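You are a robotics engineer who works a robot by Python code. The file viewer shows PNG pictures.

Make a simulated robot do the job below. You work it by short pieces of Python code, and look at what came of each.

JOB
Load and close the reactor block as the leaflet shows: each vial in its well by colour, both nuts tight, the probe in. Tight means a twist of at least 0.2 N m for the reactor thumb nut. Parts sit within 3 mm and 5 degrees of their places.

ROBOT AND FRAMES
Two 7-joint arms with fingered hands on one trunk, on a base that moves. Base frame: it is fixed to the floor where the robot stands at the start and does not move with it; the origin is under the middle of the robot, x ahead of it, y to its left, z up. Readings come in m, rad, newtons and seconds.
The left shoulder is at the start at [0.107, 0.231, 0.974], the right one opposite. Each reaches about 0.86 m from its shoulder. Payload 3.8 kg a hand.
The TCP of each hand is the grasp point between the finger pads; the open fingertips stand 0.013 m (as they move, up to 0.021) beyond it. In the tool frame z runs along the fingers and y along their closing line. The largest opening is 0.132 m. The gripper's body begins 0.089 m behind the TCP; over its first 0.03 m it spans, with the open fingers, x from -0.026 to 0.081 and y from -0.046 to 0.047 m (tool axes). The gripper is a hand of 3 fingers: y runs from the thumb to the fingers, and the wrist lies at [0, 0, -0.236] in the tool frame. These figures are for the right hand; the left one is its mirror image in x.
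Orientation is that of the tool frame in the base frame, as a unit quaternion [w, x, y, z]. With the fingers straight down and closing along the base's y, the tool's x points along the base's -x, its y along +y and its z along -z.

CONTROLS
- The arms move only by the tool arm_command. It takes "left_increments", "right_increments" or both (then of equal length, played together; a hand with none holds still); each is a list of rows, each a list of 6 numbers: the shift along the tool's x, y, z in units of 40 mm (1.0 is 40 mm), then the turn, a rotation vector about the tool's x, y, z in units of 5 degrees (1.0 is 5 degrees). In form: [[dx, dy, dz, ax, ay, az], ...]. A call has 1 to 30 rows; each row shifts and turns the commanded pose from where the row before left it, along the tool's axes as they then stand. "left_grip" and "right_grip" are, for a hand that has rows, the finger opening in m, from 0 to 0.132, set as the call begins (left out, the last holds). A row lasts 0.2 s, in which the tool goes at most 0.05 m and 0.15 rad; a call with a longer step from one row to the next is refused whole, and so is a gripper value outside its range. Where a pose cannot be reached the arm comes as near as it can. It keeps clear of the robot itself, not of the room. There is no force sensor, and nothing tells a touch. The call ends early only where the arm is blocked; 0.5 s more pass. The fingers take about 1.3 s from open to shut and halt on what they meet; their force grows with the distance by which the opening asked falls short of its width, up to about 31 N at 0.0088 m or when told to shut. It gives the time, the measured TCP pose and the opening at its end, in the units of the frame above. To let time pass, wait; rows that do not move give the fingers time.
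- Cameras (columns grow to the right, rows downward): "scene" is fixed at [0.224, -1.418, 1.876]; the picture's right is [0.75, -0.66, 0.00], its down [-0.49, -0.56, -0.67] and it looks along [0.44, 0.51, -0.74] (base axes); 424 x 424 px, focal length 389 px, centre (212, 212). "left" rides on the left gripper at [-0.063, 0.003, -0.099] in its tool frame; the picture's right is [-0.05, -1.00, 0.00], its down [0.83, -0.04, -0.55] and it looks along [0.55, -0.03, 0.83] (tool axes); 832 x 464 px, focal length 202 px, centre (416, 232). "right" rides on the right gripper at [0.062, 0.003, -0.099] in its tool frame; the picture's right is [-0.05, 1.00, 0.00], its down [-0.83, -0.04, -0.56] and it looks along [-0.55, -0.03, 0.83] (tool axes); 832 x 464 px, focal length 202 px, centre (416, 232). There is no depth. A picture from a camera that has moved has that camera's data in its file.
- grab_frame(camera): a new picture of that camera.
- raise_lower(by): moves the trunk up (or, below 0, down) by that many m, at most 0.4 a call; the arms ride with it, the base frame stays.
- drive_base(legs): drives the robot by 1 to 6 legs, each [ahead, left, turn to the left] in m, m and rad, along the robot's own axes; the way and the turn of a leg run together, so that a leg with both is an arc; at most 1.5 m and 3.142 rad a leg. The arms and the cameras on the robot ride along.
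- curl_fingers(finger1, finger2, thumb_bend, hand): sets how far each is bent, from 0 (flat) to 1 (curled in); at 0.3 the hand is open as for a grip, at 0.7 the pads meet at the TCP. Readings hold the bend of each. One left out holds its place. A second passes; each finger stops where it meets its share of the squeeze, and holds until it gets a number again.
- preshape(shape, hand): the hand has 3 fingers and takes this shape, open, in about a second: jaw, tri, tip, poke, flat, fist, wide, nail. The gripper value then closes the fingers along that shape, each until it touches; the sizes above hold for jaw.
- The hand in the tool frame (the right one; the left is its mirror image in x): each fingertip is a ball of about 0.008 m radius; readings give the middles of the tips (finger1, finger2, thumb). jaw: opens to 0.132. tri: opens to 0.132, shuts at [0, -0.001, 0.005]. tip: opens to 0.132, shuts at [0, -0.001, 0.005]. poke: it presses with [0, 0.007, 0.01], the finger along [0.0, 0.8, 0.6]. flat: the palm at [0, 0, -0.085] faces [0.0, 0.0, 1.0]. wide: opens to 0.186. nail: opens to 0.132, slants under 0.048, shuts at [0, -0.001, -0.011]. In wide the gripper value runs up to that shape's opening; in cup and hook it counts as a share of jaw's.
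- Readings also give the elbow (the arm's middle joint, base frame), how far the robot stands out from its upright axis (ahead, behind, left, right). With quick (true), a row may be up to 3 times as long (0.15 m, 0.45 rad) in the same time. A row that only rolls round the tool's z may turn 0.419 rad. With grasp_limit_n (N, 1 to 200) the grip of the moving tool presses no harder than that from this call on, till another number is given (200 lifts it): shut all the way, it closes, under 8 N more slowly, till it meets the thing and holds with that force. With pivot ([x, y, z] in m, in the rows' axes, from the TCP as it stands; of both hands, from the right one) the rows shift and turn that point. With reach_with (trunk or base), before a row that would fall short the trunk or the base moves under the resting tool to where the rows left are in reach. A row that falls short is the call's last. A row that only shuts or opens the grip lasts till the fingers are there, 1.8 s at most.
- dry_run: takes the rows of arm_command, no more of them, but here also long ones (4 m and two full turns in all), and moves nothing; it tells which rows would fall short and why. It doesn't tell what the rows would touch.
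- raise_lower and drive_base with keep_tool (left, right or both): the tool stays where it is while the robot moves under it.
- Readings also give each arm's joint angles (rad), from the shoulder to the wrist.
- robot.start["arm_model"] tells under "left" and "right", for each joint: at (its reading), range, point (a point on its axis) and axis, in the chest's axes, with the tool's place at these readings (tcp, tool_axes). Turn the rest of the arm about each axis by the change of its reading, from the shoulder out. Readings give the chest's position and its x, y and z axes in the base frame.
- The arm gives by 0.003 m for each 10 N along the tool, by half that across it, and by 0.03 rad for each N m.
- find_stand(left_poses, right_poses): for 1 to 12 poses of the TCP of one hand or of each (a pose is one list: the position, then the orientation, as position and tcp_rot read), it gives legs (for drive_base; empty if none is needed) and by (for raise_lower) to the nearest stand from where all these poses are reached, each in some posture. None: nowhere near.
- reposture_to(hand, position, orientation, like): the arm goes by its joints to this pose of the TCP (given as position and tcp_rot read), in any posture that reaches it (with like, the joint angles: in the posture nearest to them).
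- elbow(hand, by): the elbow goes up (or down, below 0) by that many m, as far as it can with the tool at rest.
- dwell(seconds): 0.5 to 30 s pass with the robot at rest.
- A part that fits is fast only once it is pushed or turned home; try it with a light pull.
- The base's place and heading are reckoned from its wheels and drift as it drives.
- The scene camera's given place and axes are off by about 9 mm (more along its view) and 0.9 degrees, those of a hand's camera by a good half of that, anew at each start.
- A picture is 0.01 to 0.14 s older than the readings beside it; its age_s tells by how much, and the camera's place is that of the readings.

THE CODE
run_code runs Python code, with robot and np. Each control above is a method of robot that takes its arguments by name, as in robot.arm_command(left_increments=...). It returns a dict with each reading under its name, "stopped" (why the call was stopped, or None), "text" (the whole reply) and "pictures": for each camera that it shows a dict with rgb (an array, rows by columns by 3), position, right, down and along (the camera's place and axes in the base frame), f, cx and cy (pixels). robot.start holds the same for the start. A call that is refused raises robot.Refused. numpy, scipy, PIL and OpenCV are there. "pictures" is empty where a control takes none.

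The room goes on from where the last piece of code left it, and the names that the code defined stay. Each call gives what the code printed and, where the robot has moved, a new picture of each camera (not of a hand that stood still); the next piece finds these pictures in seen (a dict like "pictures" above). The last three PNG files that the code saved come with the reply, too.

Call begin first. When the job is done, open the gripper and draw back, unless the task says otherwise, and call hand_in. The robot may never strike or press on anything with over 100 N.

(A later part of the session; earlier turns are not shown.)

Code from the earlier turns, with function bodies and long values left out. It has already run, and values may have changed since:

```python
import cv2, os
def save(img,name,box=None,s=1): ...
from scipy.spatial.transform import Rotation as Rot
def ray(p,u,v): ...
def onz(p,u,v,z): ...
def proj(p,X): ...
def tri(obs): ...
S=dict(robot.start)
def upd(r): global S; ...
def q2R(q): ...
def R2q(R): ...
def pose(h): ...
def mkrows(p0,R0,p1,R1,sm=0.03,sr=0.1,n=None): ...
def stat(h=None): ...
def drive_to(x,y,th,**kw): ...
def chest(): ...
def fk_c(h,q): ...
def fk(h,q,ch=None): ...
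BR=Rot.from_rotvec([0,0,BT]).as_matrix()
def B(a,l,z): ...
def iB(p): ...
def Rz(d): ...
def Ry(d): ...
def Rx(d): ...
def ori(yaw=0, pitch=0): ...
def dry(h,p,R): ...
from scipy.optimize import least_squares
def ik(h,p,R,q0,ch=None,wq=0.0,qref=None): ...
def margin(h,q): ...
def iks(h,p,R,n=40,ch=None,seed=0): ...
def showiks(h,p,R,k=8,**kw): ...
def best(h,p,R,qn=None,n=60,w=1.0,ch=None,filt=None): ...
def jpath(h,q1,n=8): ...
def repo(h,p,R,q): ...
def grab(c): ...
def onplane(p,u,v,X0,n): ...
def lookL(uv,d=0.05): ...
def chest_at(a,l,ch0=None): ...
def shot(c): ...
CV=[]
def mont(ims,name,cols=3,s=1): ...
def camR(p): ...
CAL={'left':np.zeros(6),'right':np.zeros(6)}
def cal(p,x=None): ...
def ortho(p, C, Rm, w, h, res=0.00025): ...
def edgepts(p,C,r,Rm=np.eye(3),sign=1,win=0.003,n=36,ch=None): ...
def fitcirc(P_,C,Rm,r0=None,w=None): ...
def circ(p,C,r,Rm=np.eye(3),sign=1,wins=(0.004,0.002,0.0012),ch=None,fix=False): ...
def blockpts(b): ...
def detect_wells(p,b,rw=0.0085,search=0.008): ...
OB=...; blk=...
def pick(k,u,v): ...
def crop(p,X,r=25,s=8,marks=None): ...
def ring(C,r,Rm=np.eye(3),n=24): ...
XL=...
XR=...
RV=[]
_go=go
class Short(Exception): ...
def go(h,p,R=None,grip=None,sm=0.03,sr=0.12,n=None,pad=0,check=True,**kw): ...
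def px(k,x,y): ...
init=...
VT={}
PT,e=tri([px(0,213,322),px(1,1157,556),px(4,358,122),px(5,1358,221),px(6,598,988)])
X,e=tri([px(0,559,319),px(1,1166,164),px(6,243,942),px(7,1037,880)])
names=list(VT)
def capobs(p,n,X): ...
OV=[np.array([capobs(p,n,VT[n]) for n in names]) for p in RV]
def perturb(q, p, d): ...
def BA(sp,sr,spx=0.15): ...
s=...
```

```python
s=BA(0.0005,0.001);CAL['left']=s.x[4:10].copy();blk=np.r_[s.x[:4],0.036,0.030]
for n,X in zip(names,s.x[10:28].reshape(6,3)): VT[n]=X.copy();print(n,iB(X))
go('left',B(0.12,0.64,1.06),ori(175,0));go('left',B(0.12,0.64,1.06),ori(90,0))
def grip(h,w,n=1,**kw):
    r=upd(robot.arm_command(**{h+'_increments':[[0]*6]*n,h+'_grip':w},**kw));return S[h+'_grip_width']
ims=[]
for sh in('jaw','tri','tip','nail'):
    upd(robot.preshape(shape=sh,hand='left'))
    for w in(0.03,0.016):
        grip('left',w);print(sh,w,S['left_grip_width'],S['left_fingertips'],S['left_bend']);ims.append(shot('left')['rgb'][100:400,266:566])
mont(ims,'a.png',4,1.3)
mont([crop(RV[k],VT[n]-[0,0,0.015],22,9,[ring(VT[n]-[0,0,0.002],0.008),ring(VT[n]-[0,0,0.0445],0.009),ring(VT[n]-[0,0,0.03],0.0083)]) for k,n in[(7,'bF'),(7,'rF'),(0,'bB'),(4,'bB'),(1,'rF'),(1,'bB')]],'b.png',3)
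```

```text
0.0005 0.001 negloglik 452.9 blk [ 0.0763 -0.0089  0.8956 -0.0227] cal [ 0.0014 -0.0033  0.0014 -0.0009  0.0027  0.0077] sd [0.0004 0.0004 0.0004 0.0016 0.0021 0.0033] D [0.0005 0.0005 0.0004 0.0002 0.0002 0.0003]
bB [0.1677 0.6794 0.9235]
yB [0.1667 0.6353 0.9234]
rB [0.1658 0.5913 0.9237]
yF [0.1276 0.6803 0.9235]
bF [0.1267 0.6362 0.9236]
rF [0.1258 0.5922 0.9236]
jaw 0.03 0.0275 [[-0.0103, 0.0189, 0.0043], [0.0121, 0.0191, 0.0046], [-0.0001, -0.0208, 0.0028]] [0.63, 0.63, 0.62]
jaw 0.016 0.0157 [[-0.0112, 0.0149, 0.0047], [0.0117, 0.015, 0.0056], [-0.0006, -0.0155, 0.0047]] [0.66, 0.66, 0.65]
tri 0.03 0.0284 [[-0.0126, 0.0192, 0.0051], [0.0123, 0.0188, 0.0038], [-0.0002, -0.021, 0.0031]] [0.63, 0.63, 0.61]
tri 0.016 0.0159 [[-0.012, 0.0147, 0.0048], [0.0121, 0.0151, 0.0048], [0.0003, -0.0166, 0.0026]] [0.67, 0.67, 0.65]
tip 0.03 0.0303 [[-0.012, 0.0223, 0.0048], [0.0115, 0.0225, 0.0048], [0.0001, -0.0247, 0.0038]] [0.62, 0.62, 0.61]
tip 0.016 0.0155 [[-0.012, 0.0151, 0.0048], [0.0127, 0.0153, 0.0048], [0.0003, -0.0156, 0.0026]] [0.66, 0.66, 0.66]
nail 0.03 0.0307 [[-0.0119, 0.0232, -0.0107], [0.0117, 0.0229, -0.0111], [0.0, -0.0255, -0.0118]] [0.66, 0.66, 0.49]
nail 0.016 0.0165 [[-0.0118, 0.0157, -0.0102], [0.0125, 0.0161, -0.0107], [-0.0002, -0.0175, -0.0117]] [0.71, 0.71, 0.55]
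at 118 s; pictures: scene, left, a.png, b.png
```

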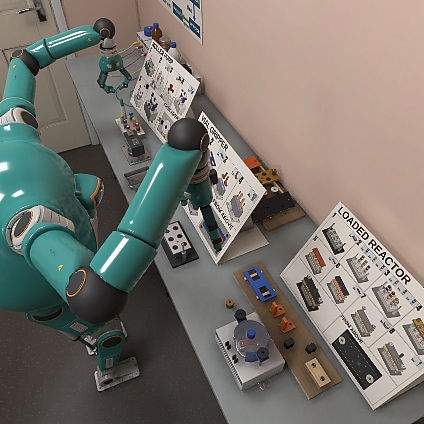

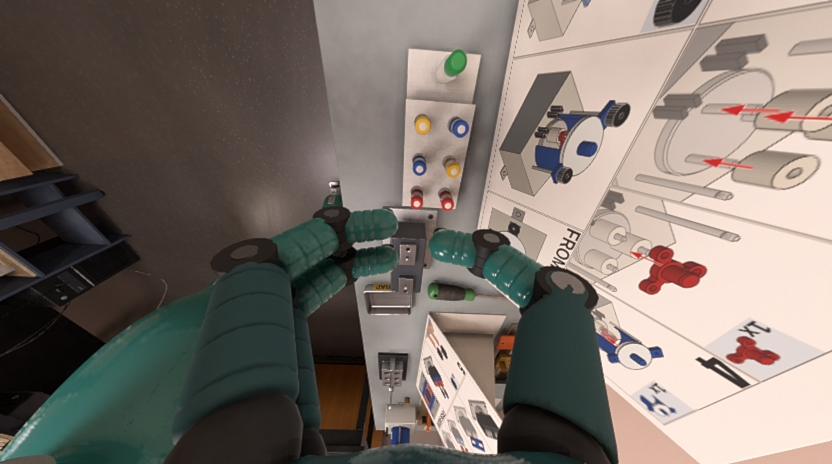

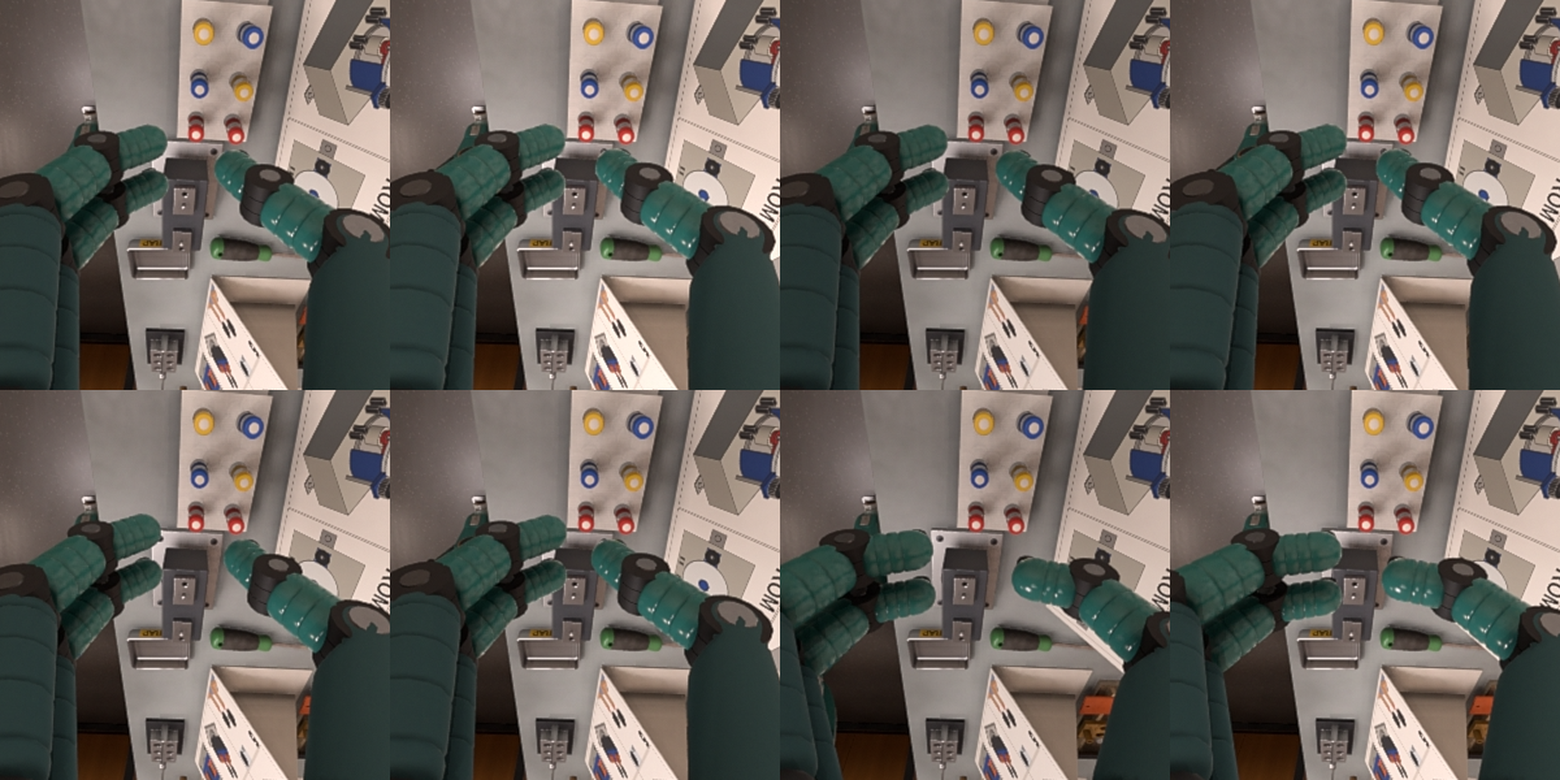

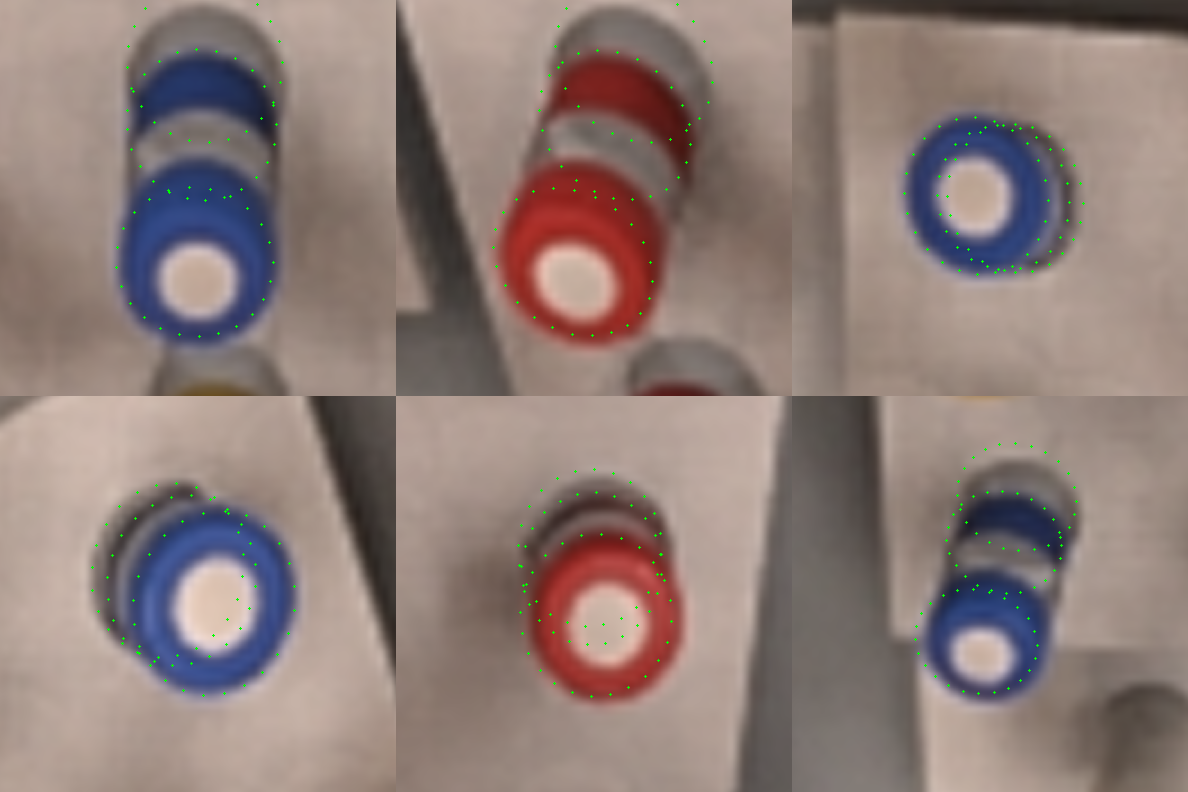

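```python
upd(robot.preshape(shape='tip',hand='left'));grip('left',0.012);print(S['left_grip_width'],S['left_fingertips'])
p=shot('left');q=cal(p);tp,tR=pose('left')
def toolplane(p,x,res=0.0002,y0=0.09,z0=-0.09,z1=0.03):
    q=cal(p);ys=np.arange(y0,-y0,-res);zs=np.arange(z0,z1,res)
    Y,Z=np.meshgrid(ys,zs);X=p['tp']+np.stack([np.full_like(Y,x),Y,Z],-1)@p['tR'].T
    uv=proj(q,X).astype(np.float32)-0.5
    im=cv2.remap(np.ascontiguousarray(p['rgb']),uv[...,0],uv[...,1],cv2.INTER_CUBIC)
    for y in np.arange(-0.08,0.081,0.01):
        for z in np.arange(-0.08,0.03,0.01): cv2.circle(im,(int((y0-y)/res),int((z-z0)/res)),2 if abs(y)>1e-6 and abs(z)>1e-6 else 3,(255,255,0) if abs(y)>1e-6 and abs(z)>1e-6 else (255,0,0),-1)
    return im
mont([toolplane(p,-0.021),toolplane(p,-0.012),toolplane(p,-0.01),toolplane(p,0)],'a.png',2,0.9)
im=crop(p,tp,60,10,[tp+tR@np.array(f) for f in S['left_fingertips']]+[ring(tp+tR@np.array(f),0.008,camR(q)) for f in S['left_fingertips']])
save(im,'b.png')
```

```text
0.0123 [[-0.0111, 0.0145, 0.0049], [0.0114, 0.0137, 0.0054], [0.0004, -0.015, 0.004]]
at 122 s; pictures: scene, left, a.png, b.png
```

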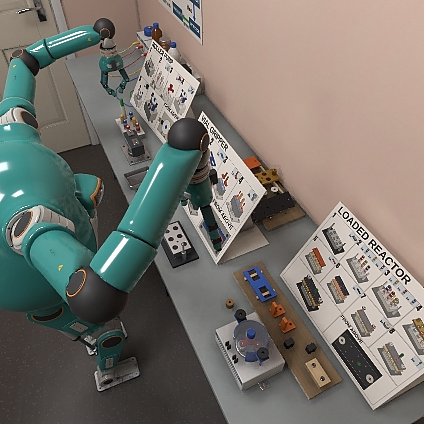

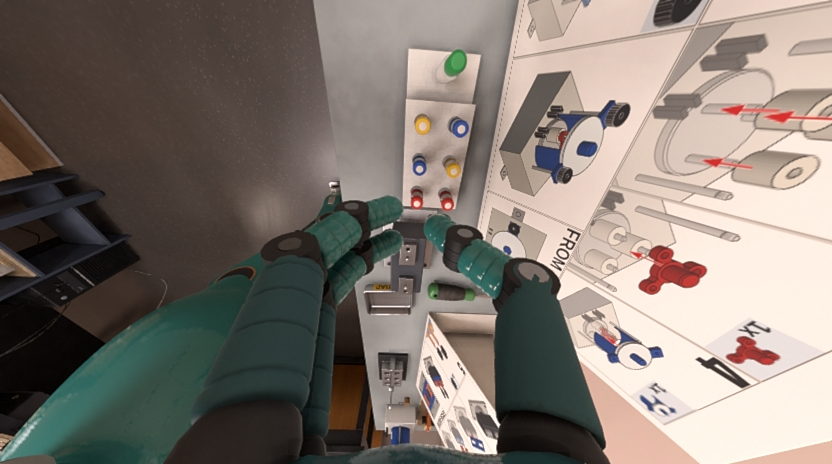

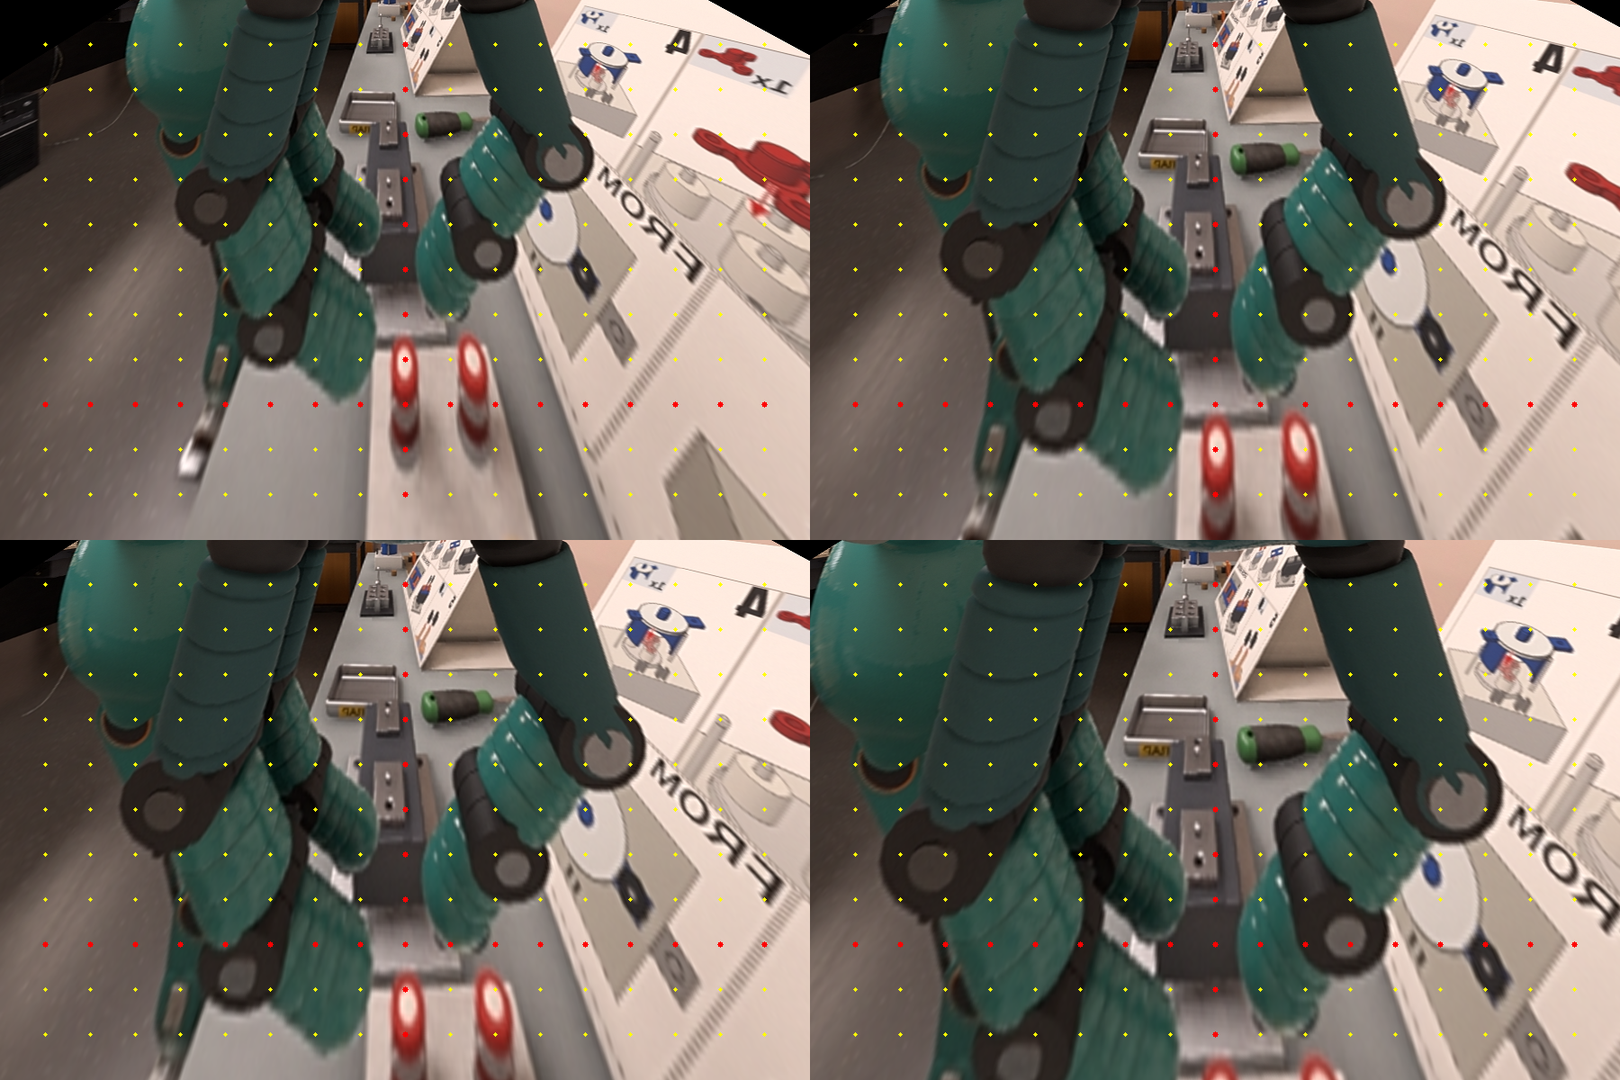

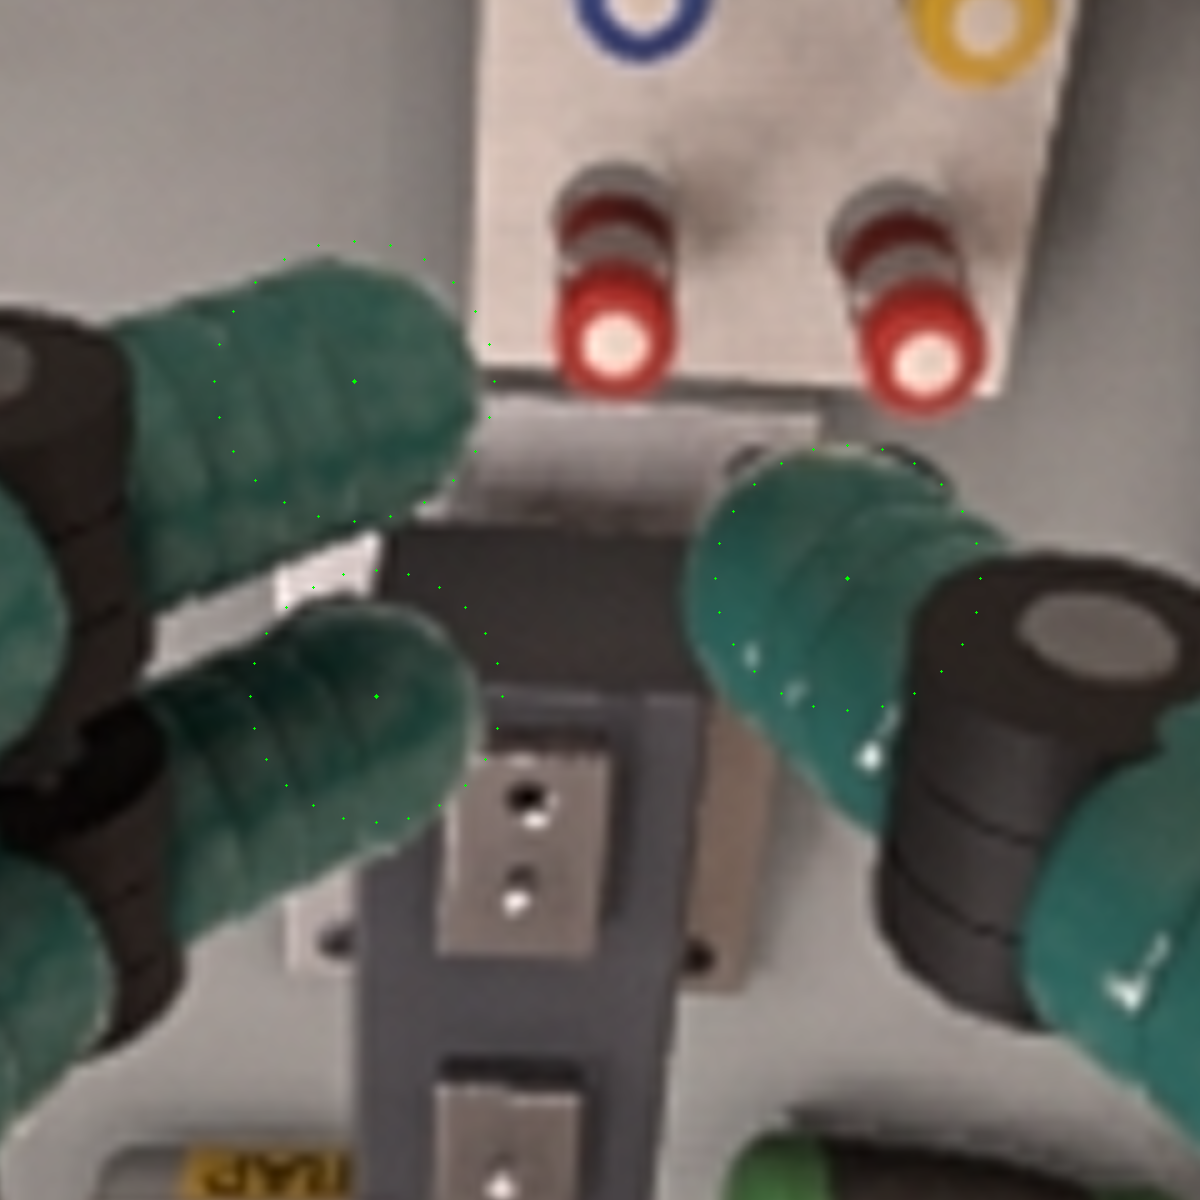

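```python
def handpts(w):
    # w: opening reading; returns points (tool) and radii
    h=w/2+0.008;pts=[];rad=[]
    def seg(a,b,r0,r1):
        for s in np.linspace(0,1,8): pts.append(np.array(a)*(1-s)+np.array(b)*s);rad.append(r0*(1-s)+r1*s)
    for x in(-0.012,0.012):
        seg([x,h,0.005],[x,h+0.017,-0.012],.008,.009);seg([x,h+0.017,-0.012],[x,h+0.03,-0.04],.009,.0105)
    seg([0,-h-0.001,0.004],[0,-h-0.009,-0.017],.009,.01);seg([0,-h-0.009,-0.017],[0,-h-0.029,-0.043],.01,.011)
    return np.array(pts),np.array(rad)
def clear(p,R,w,cyl):
    pts,rad=handpts(w);X=p+pts@R.T;m=1
    for c,r in cyl:
        dr=np.maximum(np.linalg.norm(X[:,:2]-c[:2],axis=1)-r,0);dz=np.maximum(X[:,2]-c[2],0)
        m=min(m,(np.hypot(dr,dz)-rad).min())
    return m
W=blockpts(blk);ZV=0.931
studs=[(XL+[0,0,0.0015],0.003),(XR+[0,0,0.0025],0.003)]
yaws=np.arange(-90,181,15);print('   ',yaws)
order=[0,1,2,3,4,5]
for k,i in enumerate(order):
    cyl=studs+[(np.r_[W[j][:2],ZV],0.0082) for j in order[:k]]
    print(i,np.array([int(round(1000*clear(np.r_[W[i][:2],ZV]-ori(y)@np.array([0,0.0027,0]),ori(y),0.019,cyl))) for y in yaws]))
left=list(names)
for n in['rB','yB','bB','bF','rF','yF']:
    left.remove(n)
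    cyl=[(VT[m],0.0082) for m in left]+[(PT,0.008)]+[(B(a,0.535,0.945),0.01) for a in(0.10,0.115,0.13)]
    print(n,np.array([int(round(1000*clear(VT[n]-ori(y)@np.array([0,0.0027,0]),ori(y),0.026,cyl))) for y in yaws]))
```

```text
[-90 -75 -60 -45 -30 -15   0  15  30  45  60  75  90 105 120 135 150 165 180]
0 [24 22 17 12  7  0 -9 -5 -5 -9 -1  6 12 16 21 24 18 10  2]
1 [12  7  2 -3 -5 -3  1 -3 -5 -2  3  8 12 17 14  8  2 -3 -5]
2 [12  7  2 -3 -6 -5  1 -3 -5 -2  3  8 11  5 -2 -9 -4 -6 -9]
3 [-2 -7 -8 -9 -4 -6 -9  0  6  3 -3 -8 -9 -7 -1  1 -6 -5  2]
4 [-2 -7 -8 -7 -5 -3  1 -3 -5 -2 -3 -8 -9 -7 -1  4  2 -3 -5]
5 [-2 -7 -8 -7 -5 -3  1 -5 -6 -2 -3 -8 -9 -7 -1  4  2 -3 -9]
rB [-4 -1  5  3 -1  0  3 -1 -1  0 -4 -3  1 -3 -4  1  7  2  0]
yB [-4 -1  5  3 -1  0  3 -1 -1  0 -4 -3  1 -4 -4  1  7  2  0]
bB [ -4  -1   5  12  13   2 -10  -9 -10  -9  -4  -3   1  -3  -4   1   7  10   1]
bF [20 15  9  3 -1  0  0 -1 -1  4 10 16 20 15  9  3 -1  0  0]
rF [29 28 18  9  3 -1 -1  0  8 18 27 33 27 17  7  1 -3 -4 -3]
yF [ 21  13   3  -9 -10 -10  -9   3  13  21  26  32  32  24  14   2 -10 -10   2]
at 122 s; pictures: none, as the robot has not moved
```

```python
inrack=list(names)
def rackcyl(n): return [(VT[m],0.0082) for m in inrack if m!=n]+[(PT,0.008)]+[(B(a,0.535,0.945),0.01) for a in(0.10,0.115,0.13)]
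YO=0.0027
def pickclear(n,y,w=0.024): return clear(VT[n]+[0,0,0.0005]-ori(y)@np.array([0,YO,0]),ori(y),w,rackcyl(n))
print([(int(y),int(round(1000*pickclear('rF',y)))) for y in np.arange(-75,181,15)])
def rel(h,d,dR=None,n=None,grip=None,pad=0,sm=0.02,**kw):
    p,R=pose(h)
    return go(h,p+np.asarray(d,float),R if dR is None else dR@R,grip=grip,n=n,pad=pad,sm=sm,check=False,**kw)
def capfind(p,n,X):
    q=cal(p);c,r,e=circ(q,X,0.004,np.eye(3),-1,wins=(0.003,0.002,0.0012),ch=([1,0,0] if n[0]=='b' else [0,0,1]));return c,r,e
def hover(n,yaw,dz=0.02):
    R=ori(yaw);tgt=VT[n]-R@np.array([0,YO,0])
    p0,_=pose('left')
    go('left',np.r_[tgt[:2],max(p0[2],1.0)],R,grip=0.024,sm=0.04,sr=0.14)
    go('left',tgt+[0,0,dz],R)
    for it in range(3):
        p=shot('left');c,r,e=capfind(p,n,VT[n])
        d=c-p['tR']@np.array([0,YO,0])-p['tp'];dR=R@p['tR'].T
        print(' cap off',BR.T@(c-VT[n]),'r %.4f e %.5f'%(r,e),'corr',BR.T@d,'rot %.2f'%np.degrees(np.linalg.norm(Rot.from_matrix(dR).as_rotvec())))
        if np.linalg.norm(d[:2])<0.0005: break
        if it<2: rel('left',[d[0],d[1],0],dR,pad=1)
    return p,c
p,c=hover('rF',-75)
save(crop(p,c,70,7,[ring(c,0.004)]),'a.png')
```

```text
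[(-75, -3), (-60, -3), (-45, 1), (-30, 0), (-15, 0), (0, 0), (15, 0), (30, 0), (45, 4), (60, 4), (75, -1), (90, -3), (105, 0), (120, 5), (135, 2), (150, -2), (165, -3), (180, -2)]
  go err [0.0002 0.0009 0.0027] deg 0.3
 cap off [-0.0005 -0.0006  0.    ] r 0.0041 e 0.00013 corr [-0.0003  0.0004 -0.0173] rot 0.30
at 127 s; pictures: scene, left, a.png
```

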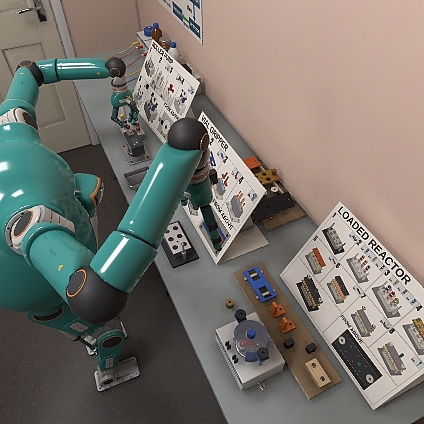

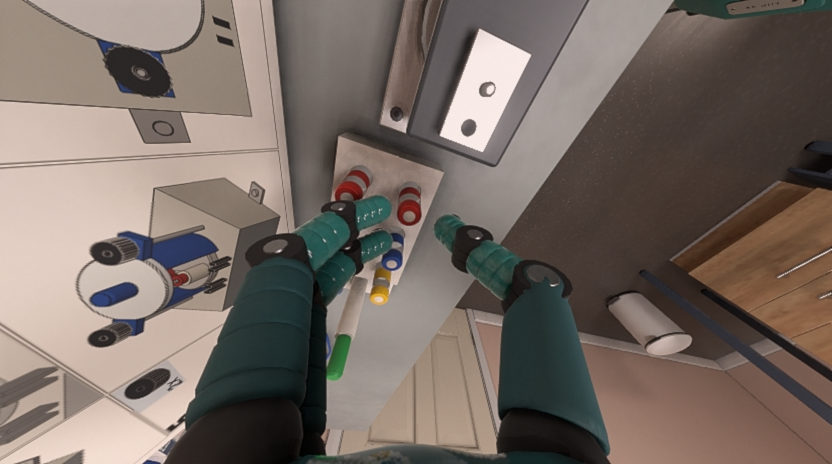

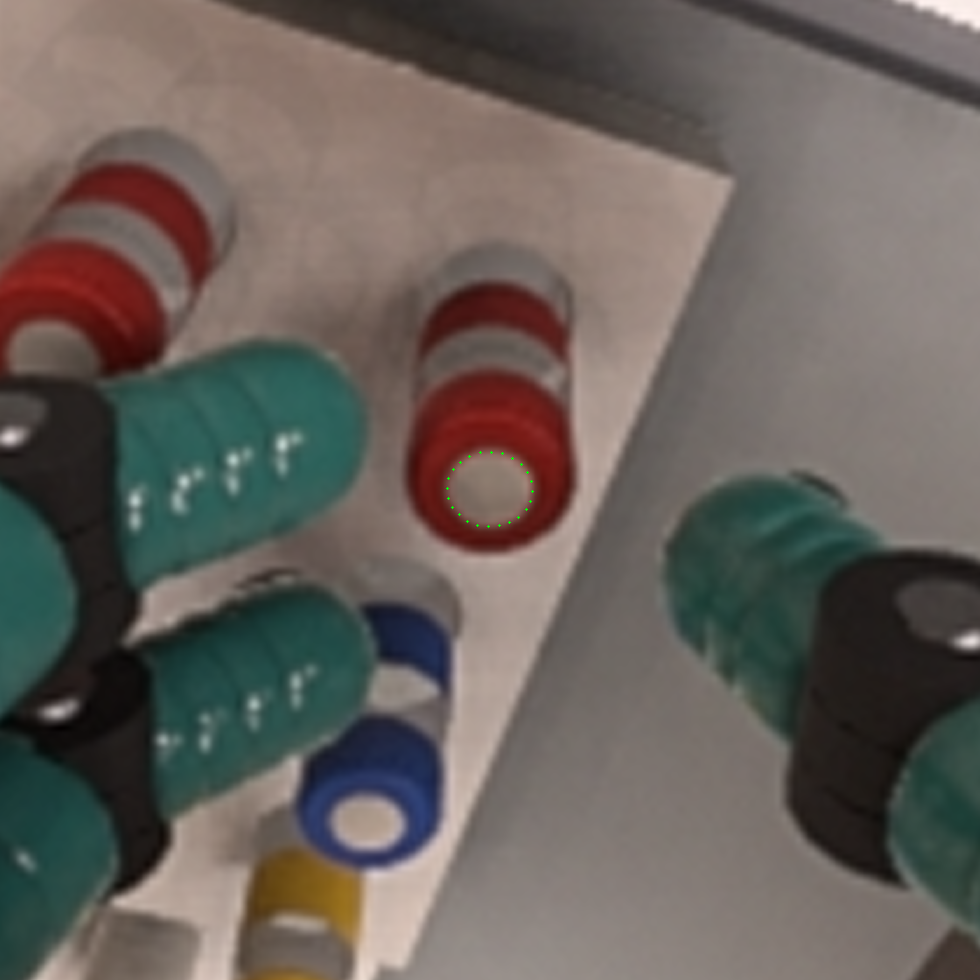

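```python
X,e=tri([(cal(p),493,166),px(6,213,962),px(7,984,933)]);print('body corner',iB(X),e)
X,e=tri([(cal(p),410,134),px(6,191,841),px(7,937,817)]);print('body corner',iB(X),e)
X,e=tri([(cal(p),410,134),px(6,213,962),px(7,984,933)]);print('body corner',iB(X),e)
X,e=tri([(cal(p),493,166),px(6,191,841),px(7,937,817)]);print('body corner',iB(X),e)
WO=0.020
def pickclear(n,y,w=WO): return clear(VT[n]+[0,0,0.0005]-ori(y)@np.array([0,YO,0]),ori(y),w,rackcyl(n))
print([(int(y),int(round(1000*pickclear('rF',y)))) for y in np.arange(30,150,5)])
def hover(n,yaw,dz=0.02):
    R=ori(yaw);tgt=VT[n]-R@np.array([0,YO,0])
    p0,R0=pose('left')
    if p0[2]<0.99: go('left',np.r_[p0[:2],1.0])
    y0=np.degrees(np.arctan2(-(BR.T@R0)[0,1],(BR.T@R0)[1,1]))
    if y0<-120:y0+=360
    if abs(yaw-y0)>150: go('left',np.r_[(p0[:2]+tgt[:2])/2,1.02],ori((yaw+y0)/2),grip=WO,sm=0.04,sr=0.14)
    go('left',np.r_[tgt[:2],1.0],R,grip=WO,sm=0.04,sr=0.14)
    go('left',tgt+[0,0,dz],R)
    for it in range(4):
        p=shot('left');c,r,e=capfind(p,n,VT[n])
        d=c-p['tR']@np.array([0,YO,0])-p['tp'];dR=R@p['tR'].T
        print(' cap off',BR.T@(c-VT[n]),'r %.4f e %.5f'%(r,e),'corr',BR.T@d,'rot %.2f'%np.degrees(np.linalg.norm(Rot.from_matrix(dR).as_rotvec())))
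        if np.linalg.norm(d[:2])<0.0005: break
        if it<3: rel('left',[d[0],d[1],0],dR,pad=1)
    return p,c
p,c=hover('rF',122)
save(crop(p,c,70,7,[ring(c,0.004)]),'a.png')
```

```text
body corner [0.1201 0.5532 0.9632] [0.01808914439292261, 0.014516663814858959, 0.0040801640217142405]
body corner [0.109  0.5397 0.9072] [0.030216650771626077, 0.019831301672940876, 0.014389117093863217]
body corner [0.1394 0.5439 0.9341] [0.0011100280612037787, 0.005602974133054857, 0.004677394871110825]
body corner [0.09   0.5466 0.9272] [0.0014431456034483244, 0.006038944002737882, 0.005151024587711661]
[(30, 1), (35, 2), (40, 3), (45, 5), (50, 7), (55, 7), (60, 5), (65, 3), (70, 2), (75, 0), (80, 0), (85, -1), (90, -1), (95, -1), (100, 0), (105, 1), (110, 2), (115, 4), (120, 6), (125, 6), (130, 5), (135, 4), (140, 2), (145, 0)]
  go err [-0.0006 -0.0021 -0.0021] deg 0.2
  go err [-0.001   0.0018 -0.0011] deg 0.2
 cap off [-0.0002  0.0007  0.    ] r 0.0041 e 0.00006 corr [-0.0004 -0.0005 -0.0195] rot 0.12
 cap off [-0.0008  0.0002  0.    ] r 0.0040 e 0.00010 corr [-0.0007 -0.0009 -0.0196] rot 0.47
 cap off [-0.0005 -0.0001  0.    ] r 0.0041 e 0.00007 corr [ 0.0006 -0.0003 -0.0184] rot 0.20
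 cap off [-0.     -0.0007  0.    ] r 0.0041 e 0.00009 corr [-0.0007 -0.0002 -0.0198] rot 0.20
at 136 s; pictures: scene, left, a.png
```

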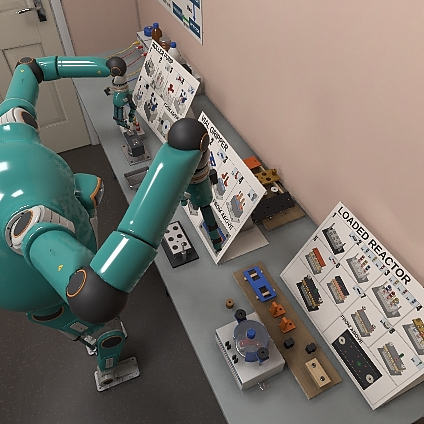

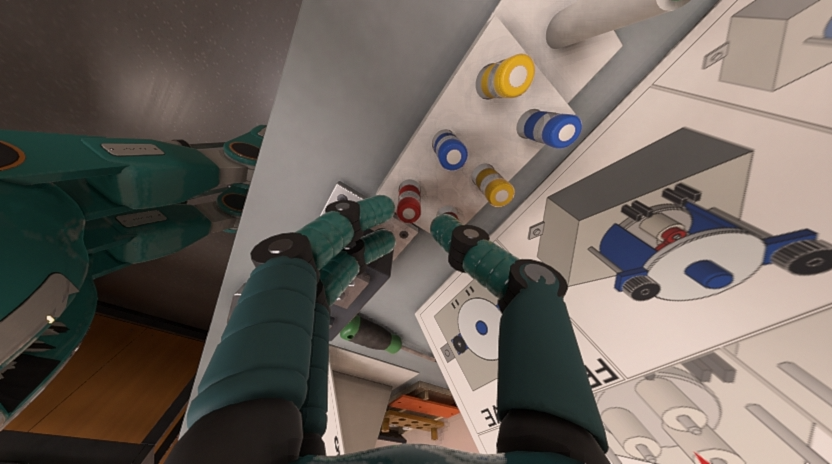

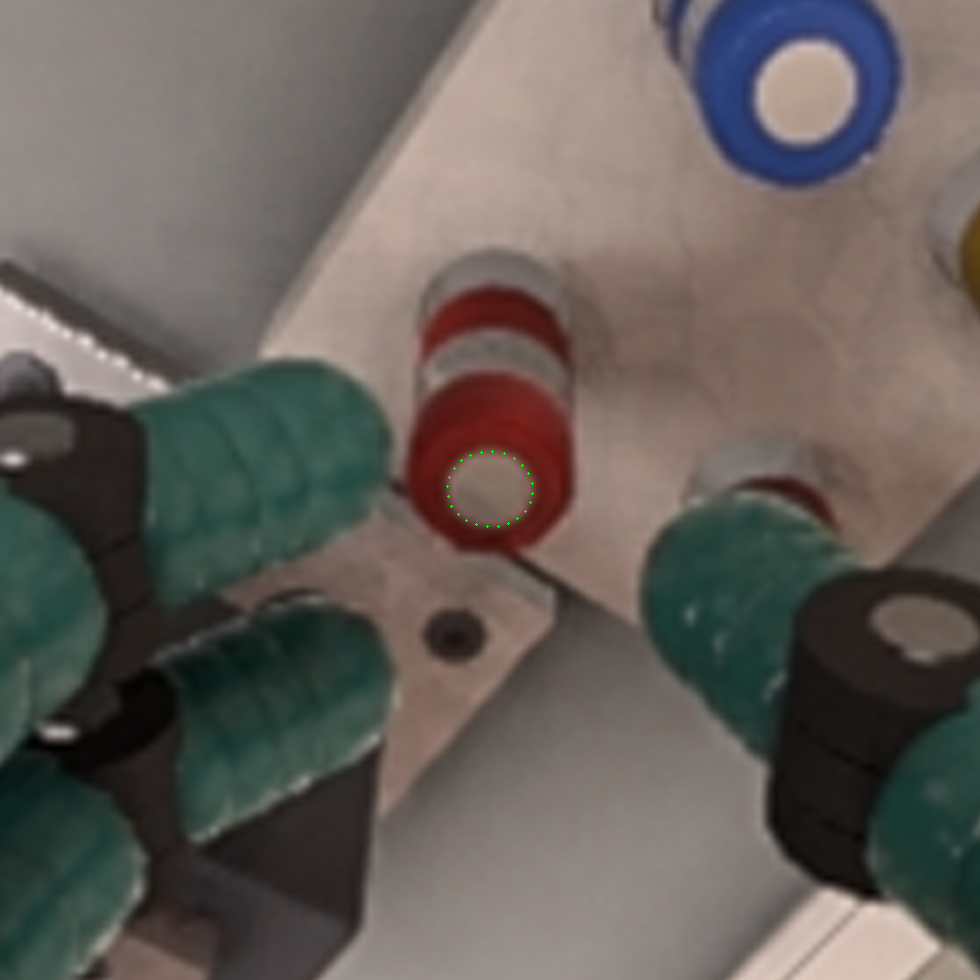

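```python
def meas():
    p=shot('left');c,r,e=capfind(p,'rF',VT['rF']);
    # depth from the known size is weak; use plane
    return 1000*(BR.T@(p['tp']-c)),1000*(BR.T@(c-VT['rF'])),1000*(BR.T@(p['tp']-VT['rF']))
print(*meas())
for i in range(4):
    upd(robot.arm_command(left_increments=[[0]*6]));print('zero',*meas(),S['chest position'])
upd(robot.dwell(seconds=1.0));print('dwell',*meas())
for d in([0.001,0,0],[0.001,0,0],[-0.001,0,0],[-0.001,0,0],[0,0.001,0],[0,-0.001,0]):
    rel('left',BR@np.array(d),pad=1);print(d,*meas(),S['chest position'])
```

```text
[ 2.965   1.5609 19.8454] [-0.0518 -0.6632  0.    ] [ 2.9131  0.8977 19.8454]
zero [ 3.0395  1.6083 19.6454] [-0.0551 -0.5885  0.    ] [ 2.9844  1.0198 19.6454] [0.3189, -0.5326, 1.1772]
zero [ 2.9746  1.5135 19.6454] [-0.0615 -0.6158  0.    ] [ 2.9131  0.8977 19.6454] [0.3189, -0.5326, 1.1772]
zero [ 2.9627  1.5359 19.5454] [-0.0496 -0.6382  0.    ] [ 2.9131  0.8977 19.5454] [0.3189, -0.5326, 1.1772]
zero [ 2.9545  1.5685 19.5454] [-0.0414 -0.6708  0.    ] [ 2.9131  0.8977 19.5454] [0.3189, -0.5326, 1.1772]
dwell [ 2.9571  1.5369 19.6454] [-0.044  -0.6393  0.    ] [ 2.9131  0.8977 19.6454]
[0.001, 0, 0] [ 2.9176  1.5439 19.6454] [-0.0044 -0.6462  0.    ] [ 2.9131  0.8977 19.6454] [0.3189, -0.5326, 1.1772]
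[0.001, 0, 0] [ 4.1273 -0.6742 19.6454] [0.058  0.6655 0.    ] [ 4.1853 -0.0087 19.6454] [0.3189, -0.5326, 1.1772]
[-0.001, 0, 0] [ 5.0395  1.1414 19.3454] [-1.9175  0.535   0.    ] [ 3.1221  1.6764 19.3454] [0.3189, -0.5326, 1.1772]
[-0.001, 0, 0] [ 2.9112  1.2467 18.9454] [-0.6701 -0.9393  0.    ] [ 2.2411  0.3075 18.9454] [0.3189, -0.5326, 1.1772]
  go err [ 0.0015 -0.001  -0.001 ] deg 0.1
[0, 0.001, 0] [ 1.6675  3.2372 19.9454] [-0.8814 -0.934   0.    ] [ 0.786   2.3032 19.9454] [0.3189, -0.5325, 1.1772]
[0, -0.001, 0] [ 1.4694 -0.5641 19.7454] [-0.3635  0.4699  0.    ] [ 1.1059 -0.0942 19.7454] [0.3189, -0.5326, 1.1772]
at 142 s; pictures: scene
```

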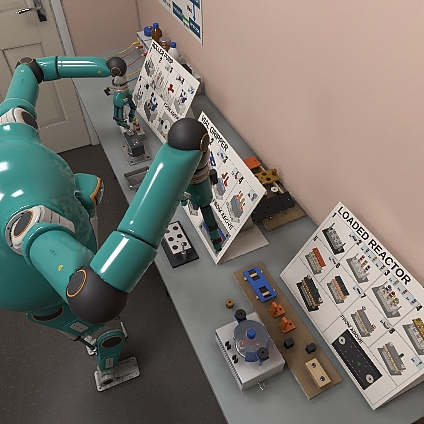

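```python
def raw(h,dw,n=1,pad=0):
    p,R=pose(h);row=[float(x) for x in np.r_[R.T@np.asarray(dw)/n/0.04,0,0,0]]
    return upd(robot.arm_command(**{h+'_increments':[row]*n+[[0]*6]*pad}))
for i in range(5):
    raw('left',[0,0,0.01]);a=meas()[0];raw('left',[0,0,-0.01]);b=meas();upd(robot.dwell(seconds=0.5));c=meas()[0]
    print(a,b[0],c,'noise',b[1][:2],S['left_joint angles'])
for i in range(8):
    raw('left',BR@[0.0005,0,0]);print('+a',*meas())
for i in range(8):
    raw('left',BR@[-0.0005,0,0]);print('-a',*meas())
```

```text
[ 1.6457 -0.1842 29.8454] [ 2.3383  0.4672 18.6454] [ 2.4448  0.2752 18.8454] noise [-0.652  -0.4089] [0.688, 1.581, -0.522, 1.766, -1.536, 1.534, 0.962]
[ 3.7553 -0.3489 29.2454] [ 2.2752 -0.9606 19.4454] [ 2.0216 -1.2723 19.4454] noise [0.2307 1.441 ] [0.688, 1.581, -0.522, 1.766, -1.536, 1.534, 0.962]
[ 2.5125  0.421  29.7454] [ 5.0984  1.5948 21.2454] [ 4.8568  1.4421 21.0454] noise [-2.796  -0.3406] [0.686, 1.581, -0.522, 1.766, -1.536, 1.532, 0.96]
[ 3.6485  0.127  28.3454] [ 2.2246  2.0701 20.5454] [ 2.1172  1.7329 20.6454] noise [-0.4615 -0.3373] [0.688, 1.583, -0.52, 1.766, -1.534, 1.534, 0.962]
[ 1.3547  1.1724 29.7454] [ 2.5774  0.6504 18.6454] [ 2.8519  0.3895 18.8454] noise [-1.2272 -0.8872] [0.686, 1.583, -0.52, 1.768, -1.536, 1.532, 0.962]
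+a [ 3.6926  0.1916 19.6454] [-0.4131  0.4922  0.    ] [ 3.2795  0.6838 19.6454]
+a [ 3.694   0.3681 19.6454] [-0.4399  0.4124  0.    ] [ 3.2541  0.7805 19.6454]
+a [ 3.7992  0.2231 19.5454] [-0.5196  0.4607  0.    ] [ 3.2795  0.6838 19.5454]
+a [ 5.4799 -0.2381 19.0454] [-1.2742  0.5449  0.    ] [ 4.2058  0.3069 19.0454]
+a [ 6.0548 -0.2256 19.9454] [-1.4163  0.853   0.    ] [ 4.6385  0.6274 19.9454]
+a [ 5.6702 -0.0042 20.0454] [-1.3981  0.8455  0.    ] [ 4.2721  0.8413 20.0454]
+a [ 6.3747 -0.5946 20.0454] [-1.3444  0.9113  0.    ] [ 5.0303  0.3168 20.0454]
+a [ 6.4182 -0.4289 19.9454] [-1.3166  0.8678  0.    ] [ 5.1016  0.4389 19.9454]
-a [ 6.5322 -0.5547 19.9454] [-1.4051  0.8969  0.    ] [ 5.1271  0.3422 19.9454]
-a [ 5.5735  0.0728 20.0454] [-1.3268  0.8652  0.    ] [ 4.2467  0.938  20.0454]
-a [ 5.6328 -0.0475 20.0454] [-1.3607  0.8887  0.    ] [ 4.2721  0.8413 20.0454]
-a [ 4.8874 -0.5559 19.5454] [-0.88    1.2242  0.    ] [ 4.0074  0.6683 19.5454]
-a [ 2.9184 -1.2909 19.5454] [0.0605 0.7583 0.    ] [ 2.9788 -0.5326 19.5454]
-a [ 4.1905  0.763  19.4454] [-1.8069 -0.2112  0.    ] [ 2.3837  0.5518 19.4454]
-a [ 4.3386  0.9054 19.3454] [-1.8837 -0.2315  0.    ] [ 2.455   0.6739 19.3454]
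-a [ 3.0993  0.0967 19.1454] [-0.9754 -0.1302  0.    ] [ 2.1239 -0.0335 19.1454]
at 157 s; pictures: scene
```

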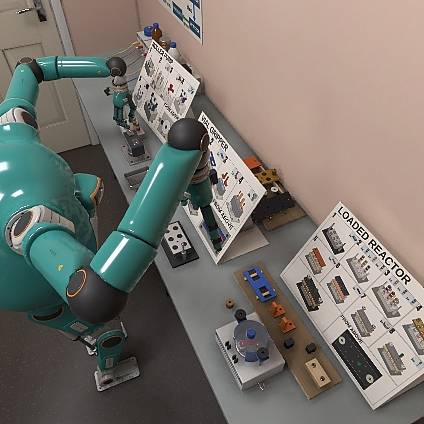

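```python
A=np.array([np.r_[p['tR'].T@(p['position']-p['tp']),Rot.from_matrix(p['tR'].T@camR(p)).as_rotvec()] for p in CV+RV])
print(A*1000);print(A.mean(0),A.std(0))
```

```text
[[  -62.1091     3.3356   -99.0586  -452.1587   475.4658 -1571.5014]
 [  -63.3537     2.607    -98.977   -456.2997   476.4773 -1569.6655]
 [  -62.0657     1.7111   -99.6024  -450.646    472.6766 -1573.157 ]
 [  -61.2757     2.5597   -98.7115  -453.0078   475.5636 -1571.3586]
 [  -62.106      1.2826   -99.6149  -450.9579   473.9108 -1570.9382]
 [  -63.4021     3.3372   -99.9632  -452.6363   476.4961 -1573.5837]
 [  -62.7426     3.6709   -99.9009  -453.1344   475.4548 -1569.4184]
 [  -62.285      2.8716   -99.5306  -453.6427   476.2999 -1570.736 ]
 [  -61.4127     1.4893  -100.0927  -451.23     475.6538 -1573.8459]
 [  -62.7711     2.9027   -99.6402  -452.8393   478.8463 -1568.8901]
 [  -61.9685     3.9014   -98.6929  -453.5217   477.3999 -1572.4736]
 [  -63.9796     2.2505  -100.6184  -453.6793   472.8204 -1569.3807]
 [  -61.5281     3.2953  -100.325   -448.5171   475.9953 -1570.3076]
 [  -62.5928     3.9925   -98.2539  -450.5051   474.598  -1572.9143]
 [  -61.7304     2.4277   -99.6706  -451.9694   477.4874 -1570.2752]
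 [  -61.7911     3.2388  -100.6073  -452.2161   477.8345 -1573.0612]
 [  -64.5399     3.3576  -100.4773  -454.3488   475.751  -1571.4764]
 [  -62.9896     2.731    -99.5795  -451.3238   475.9965 -1572.274 ]
 [  -61.5998     1.3813  -100.1146  -454.4828   474.6849 -1568.6326]
 [  -62.7225     4.6618   -98.4432  -450.5567   475.527  -1570.5708]
 [  -61.0301     4.4356   -99.5194  -451.2213   473.7312 -1571.6974]
 [  -63.6053     2.7584   -99.9164  -452.3408   478.0564 -1572.7296]
 [  -63.063      1.7756   -97.683   -452.9162   475.9662 -1572.0561]
 [  -64.7128     3.952    -99.7429  -451.9554   477.0367 -1571.8027]
 [  -61.2722     1.8246   -99.1942  -450.5757   474.5634 -1569.4877]]
[-0.0625  0.0029 -0.0995 -0.4523  0.4758 -1.5713] [0.001  0.0009 0.0007 0.0016 0.0015 0.0015]
at 157 s; pictures: none, as the robot has not moved
```

```python
MNT={'left':(A[:,:3].mean(0),Rot.from_rotvec(A[:,3:].mean(0)).as_matrix())}
pR,RR_=MNT['left'];Mx=np.diag([-1.,1,1])
MNT['right']=(np.array([0.0625,0.0029,-0.0995]),np.stack([[-0.0527,0.9986,0.0],[-0.8310,-0.0438,-0.5545],[-0.5537,-0.0292,0.8322]],1))
U_,_,V_=np.linalg.svd(MNT['right'][1]);MNT['right']=(MNT['right'][0],U_@V_)
print(MNT)
def fuse(p):
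    if p.get('fused') or p['cam']=='scene': return p
    t,M=MNT[p['cam']]
    Rb=camR(p)@M.T;U_,_,V_=np.linalg.svd(Rb+p['tR']);Rf=U_@V_
    pf=(np.array(p['position'])-Rf@t+p['tp'])/2
    p['raw']=(p['position'],camR(p),p['tp'],p['tR'])
    p['tp'],p['tR']=pf,Rf;p['position']=pf+Rf@t;Rc=Rf@M
    p['right'],p['down'],p['along']=Rc[:,0],Rc[:,1],Rc[:,2];p['fused']=True
    return p
for p in CV+RV: fuse(p)
_shot=shot
def shot(c): return fuse(_shot(c))
for sp,sr in[(0.0005,0.001),(0.0003,0.001),(0.0004,0.0007)]: s=BA(sp,sr)
CAL['left']=s.x[4:10].copy();blk=np.r_[s.x[:4],0.036,0.030]
for n,X in zip(names,s.x[10:28].reshape(6,3)): VT[n]=X.copy();print(n,iB(X))
for i in range(4):
    raw('left',[0,0,0.01]);a=meas()[0];raw('left',[0,0,-0.01]);b=meas()
    print(a,b[0],'noise',b[1][:2])
for i in range(6):
    raw('left',BR@[0.0005,0,0]);print('+a',*meas())
for i in range(6):
    raw('left',BR@[-0.0005,0,0]);print('-a',*meas())
```

```text
{'left': (array([-0.0625,  0.0029, -0.0995]), array([[-0.0519,  0.8307,  0.5543],
       [-0.9987, -0.0434, -0.0285],
       [ 0.0004, -0.555 ,  0.8318]])), 'right': (array([ 0.0625,  0.0029, -0.0995]), array([[-0.0527, -0.831 , -0.5537],
       [ 0.9986, -0.0438, -0.0292],
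       [ 0.    , -0.5545,  0.8322]]))}
0.0005 0.001 negloglik 433.4 blk [ 0.076  -0.0091  0.8949 -0.0218] cal [ 0.0012 -0.0035  0.0019 -0.0009  0.004   0.0072] sd [0.0004 0.0004 0.0004 0.0016 0.0021 0.0033] D [0.0003 0.0004 0.0003 0.0002 0.0001 0.0003]
0.0003 0.001 negloglik 437.8 blk [ 0.076  -0.009   0.8949 -0.0199] cal [ 0.0011 -0.0036  0.0019 -0.0014  0.005   0.0055] sd [0.0003 0.0003 0.0002 0.0014 0.0016 0.0024] D [0.0003 0.0004 0.0002 0.0004 0.0003 0.0003]
0.0004 0.0007 negloglik 431.5 blk [ 0.076  -0.0091  0.8949 -0.0209] cal [ 0.0011 -0.0035  0.0019 -0.0012  0.0045  0.0064] sd [0.0003 0.0004 0.0003 0.0015 0.0018 0.0028] D [0.0003 0.0004 0.0003 0.0001 0.0001 0.0002]
bB [0.1673 0.6792 0.9236]
yB [0.1664 0.6352 0.9236]
rB [0.1655 0.5913 0.9239]
yF [0.1273 0.68   0.9236]
bF [0.1265 0.6361 0.9238]
rF [0.1256 0.5921 0.9237]
[ 2.1405  0.0069 28.9412] [ 2.5801  0.4795 19.368 ] noise [-0.5673 -0.249 ]
[ 2.2444  0.1585 29.2025] [ 2.7618  0.2115 18.6364] noise [-0.0316  0.8888]
[ 1.9628 -0.7188 29.5967] [ 2.4949  0.4709 19.6387] noise [-0.9753 -0.0889]
[ 2.5463 -0.6196 28.308 ] [ 2.3157  0.4023 20.5814] noise [ 0.658  -0.7375]
+a [ 2.4114 -0.0515 18.9688] [-0.8242  0.7391  0.    ] [ 1.5872  0.6876 18.9688]
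+a [ 3.4729 -0.7677 18.3143] [0.1302 0.3452 0.    ] [ 3.6031 -0.4225 18.3143]
+a [ 3.754   0.6105 19.0072] [-0.1397 -0.5594  0.    ] [ 3.6143  0.0511 19.0072]
+a [ 4.6561  0.2715 19.7179] [-0.8057 -0.3321  0.    ] [ 3.8505 -0.0606 19.7179]
+a [ 4.5591  0.453  19.6644] [-0.7332 -0.4097  0.    ] [ 3.8259  0.0433 19.6644]
+a [ 5.6344 -0.4716 19.1154] [-0.2649 -0.3093  0.    ] [ 5.3695 -0.7809 19.1154]
-a [ 5.5922 -0.3361 19.1135] [-0.1933 -0.3271  0.    ] [ 5.3989 -0.6632 19.1135]
-a [ 4.9764 -0.0694 18.2924] [-0.743   0.1208  0.    ] [ 4.2334  0.0514 18.2924]
-a [ 4.9715 -0.2194 18.2943] [-0.7509  0.201   0.    ] [ 4.2207 -0.0185 18.2943]
-a [ 3.4312 -0.384  18.7517] [-1.2495 -0.5466  0.    ] [ 2.1816 -0.9305 18.7517]
-a [ 3.4309 -0.3618 18.7998] [-1.1543 -0.5409  0.    ] [ 2.2766 -0.9027 18.7998]
-a [ 2.4819  0.2137 18.6851] [-0.8389  0.1204  0.    ] [ 1.643   0.3341 18.6851]
at 167 s; pictures: scene
```

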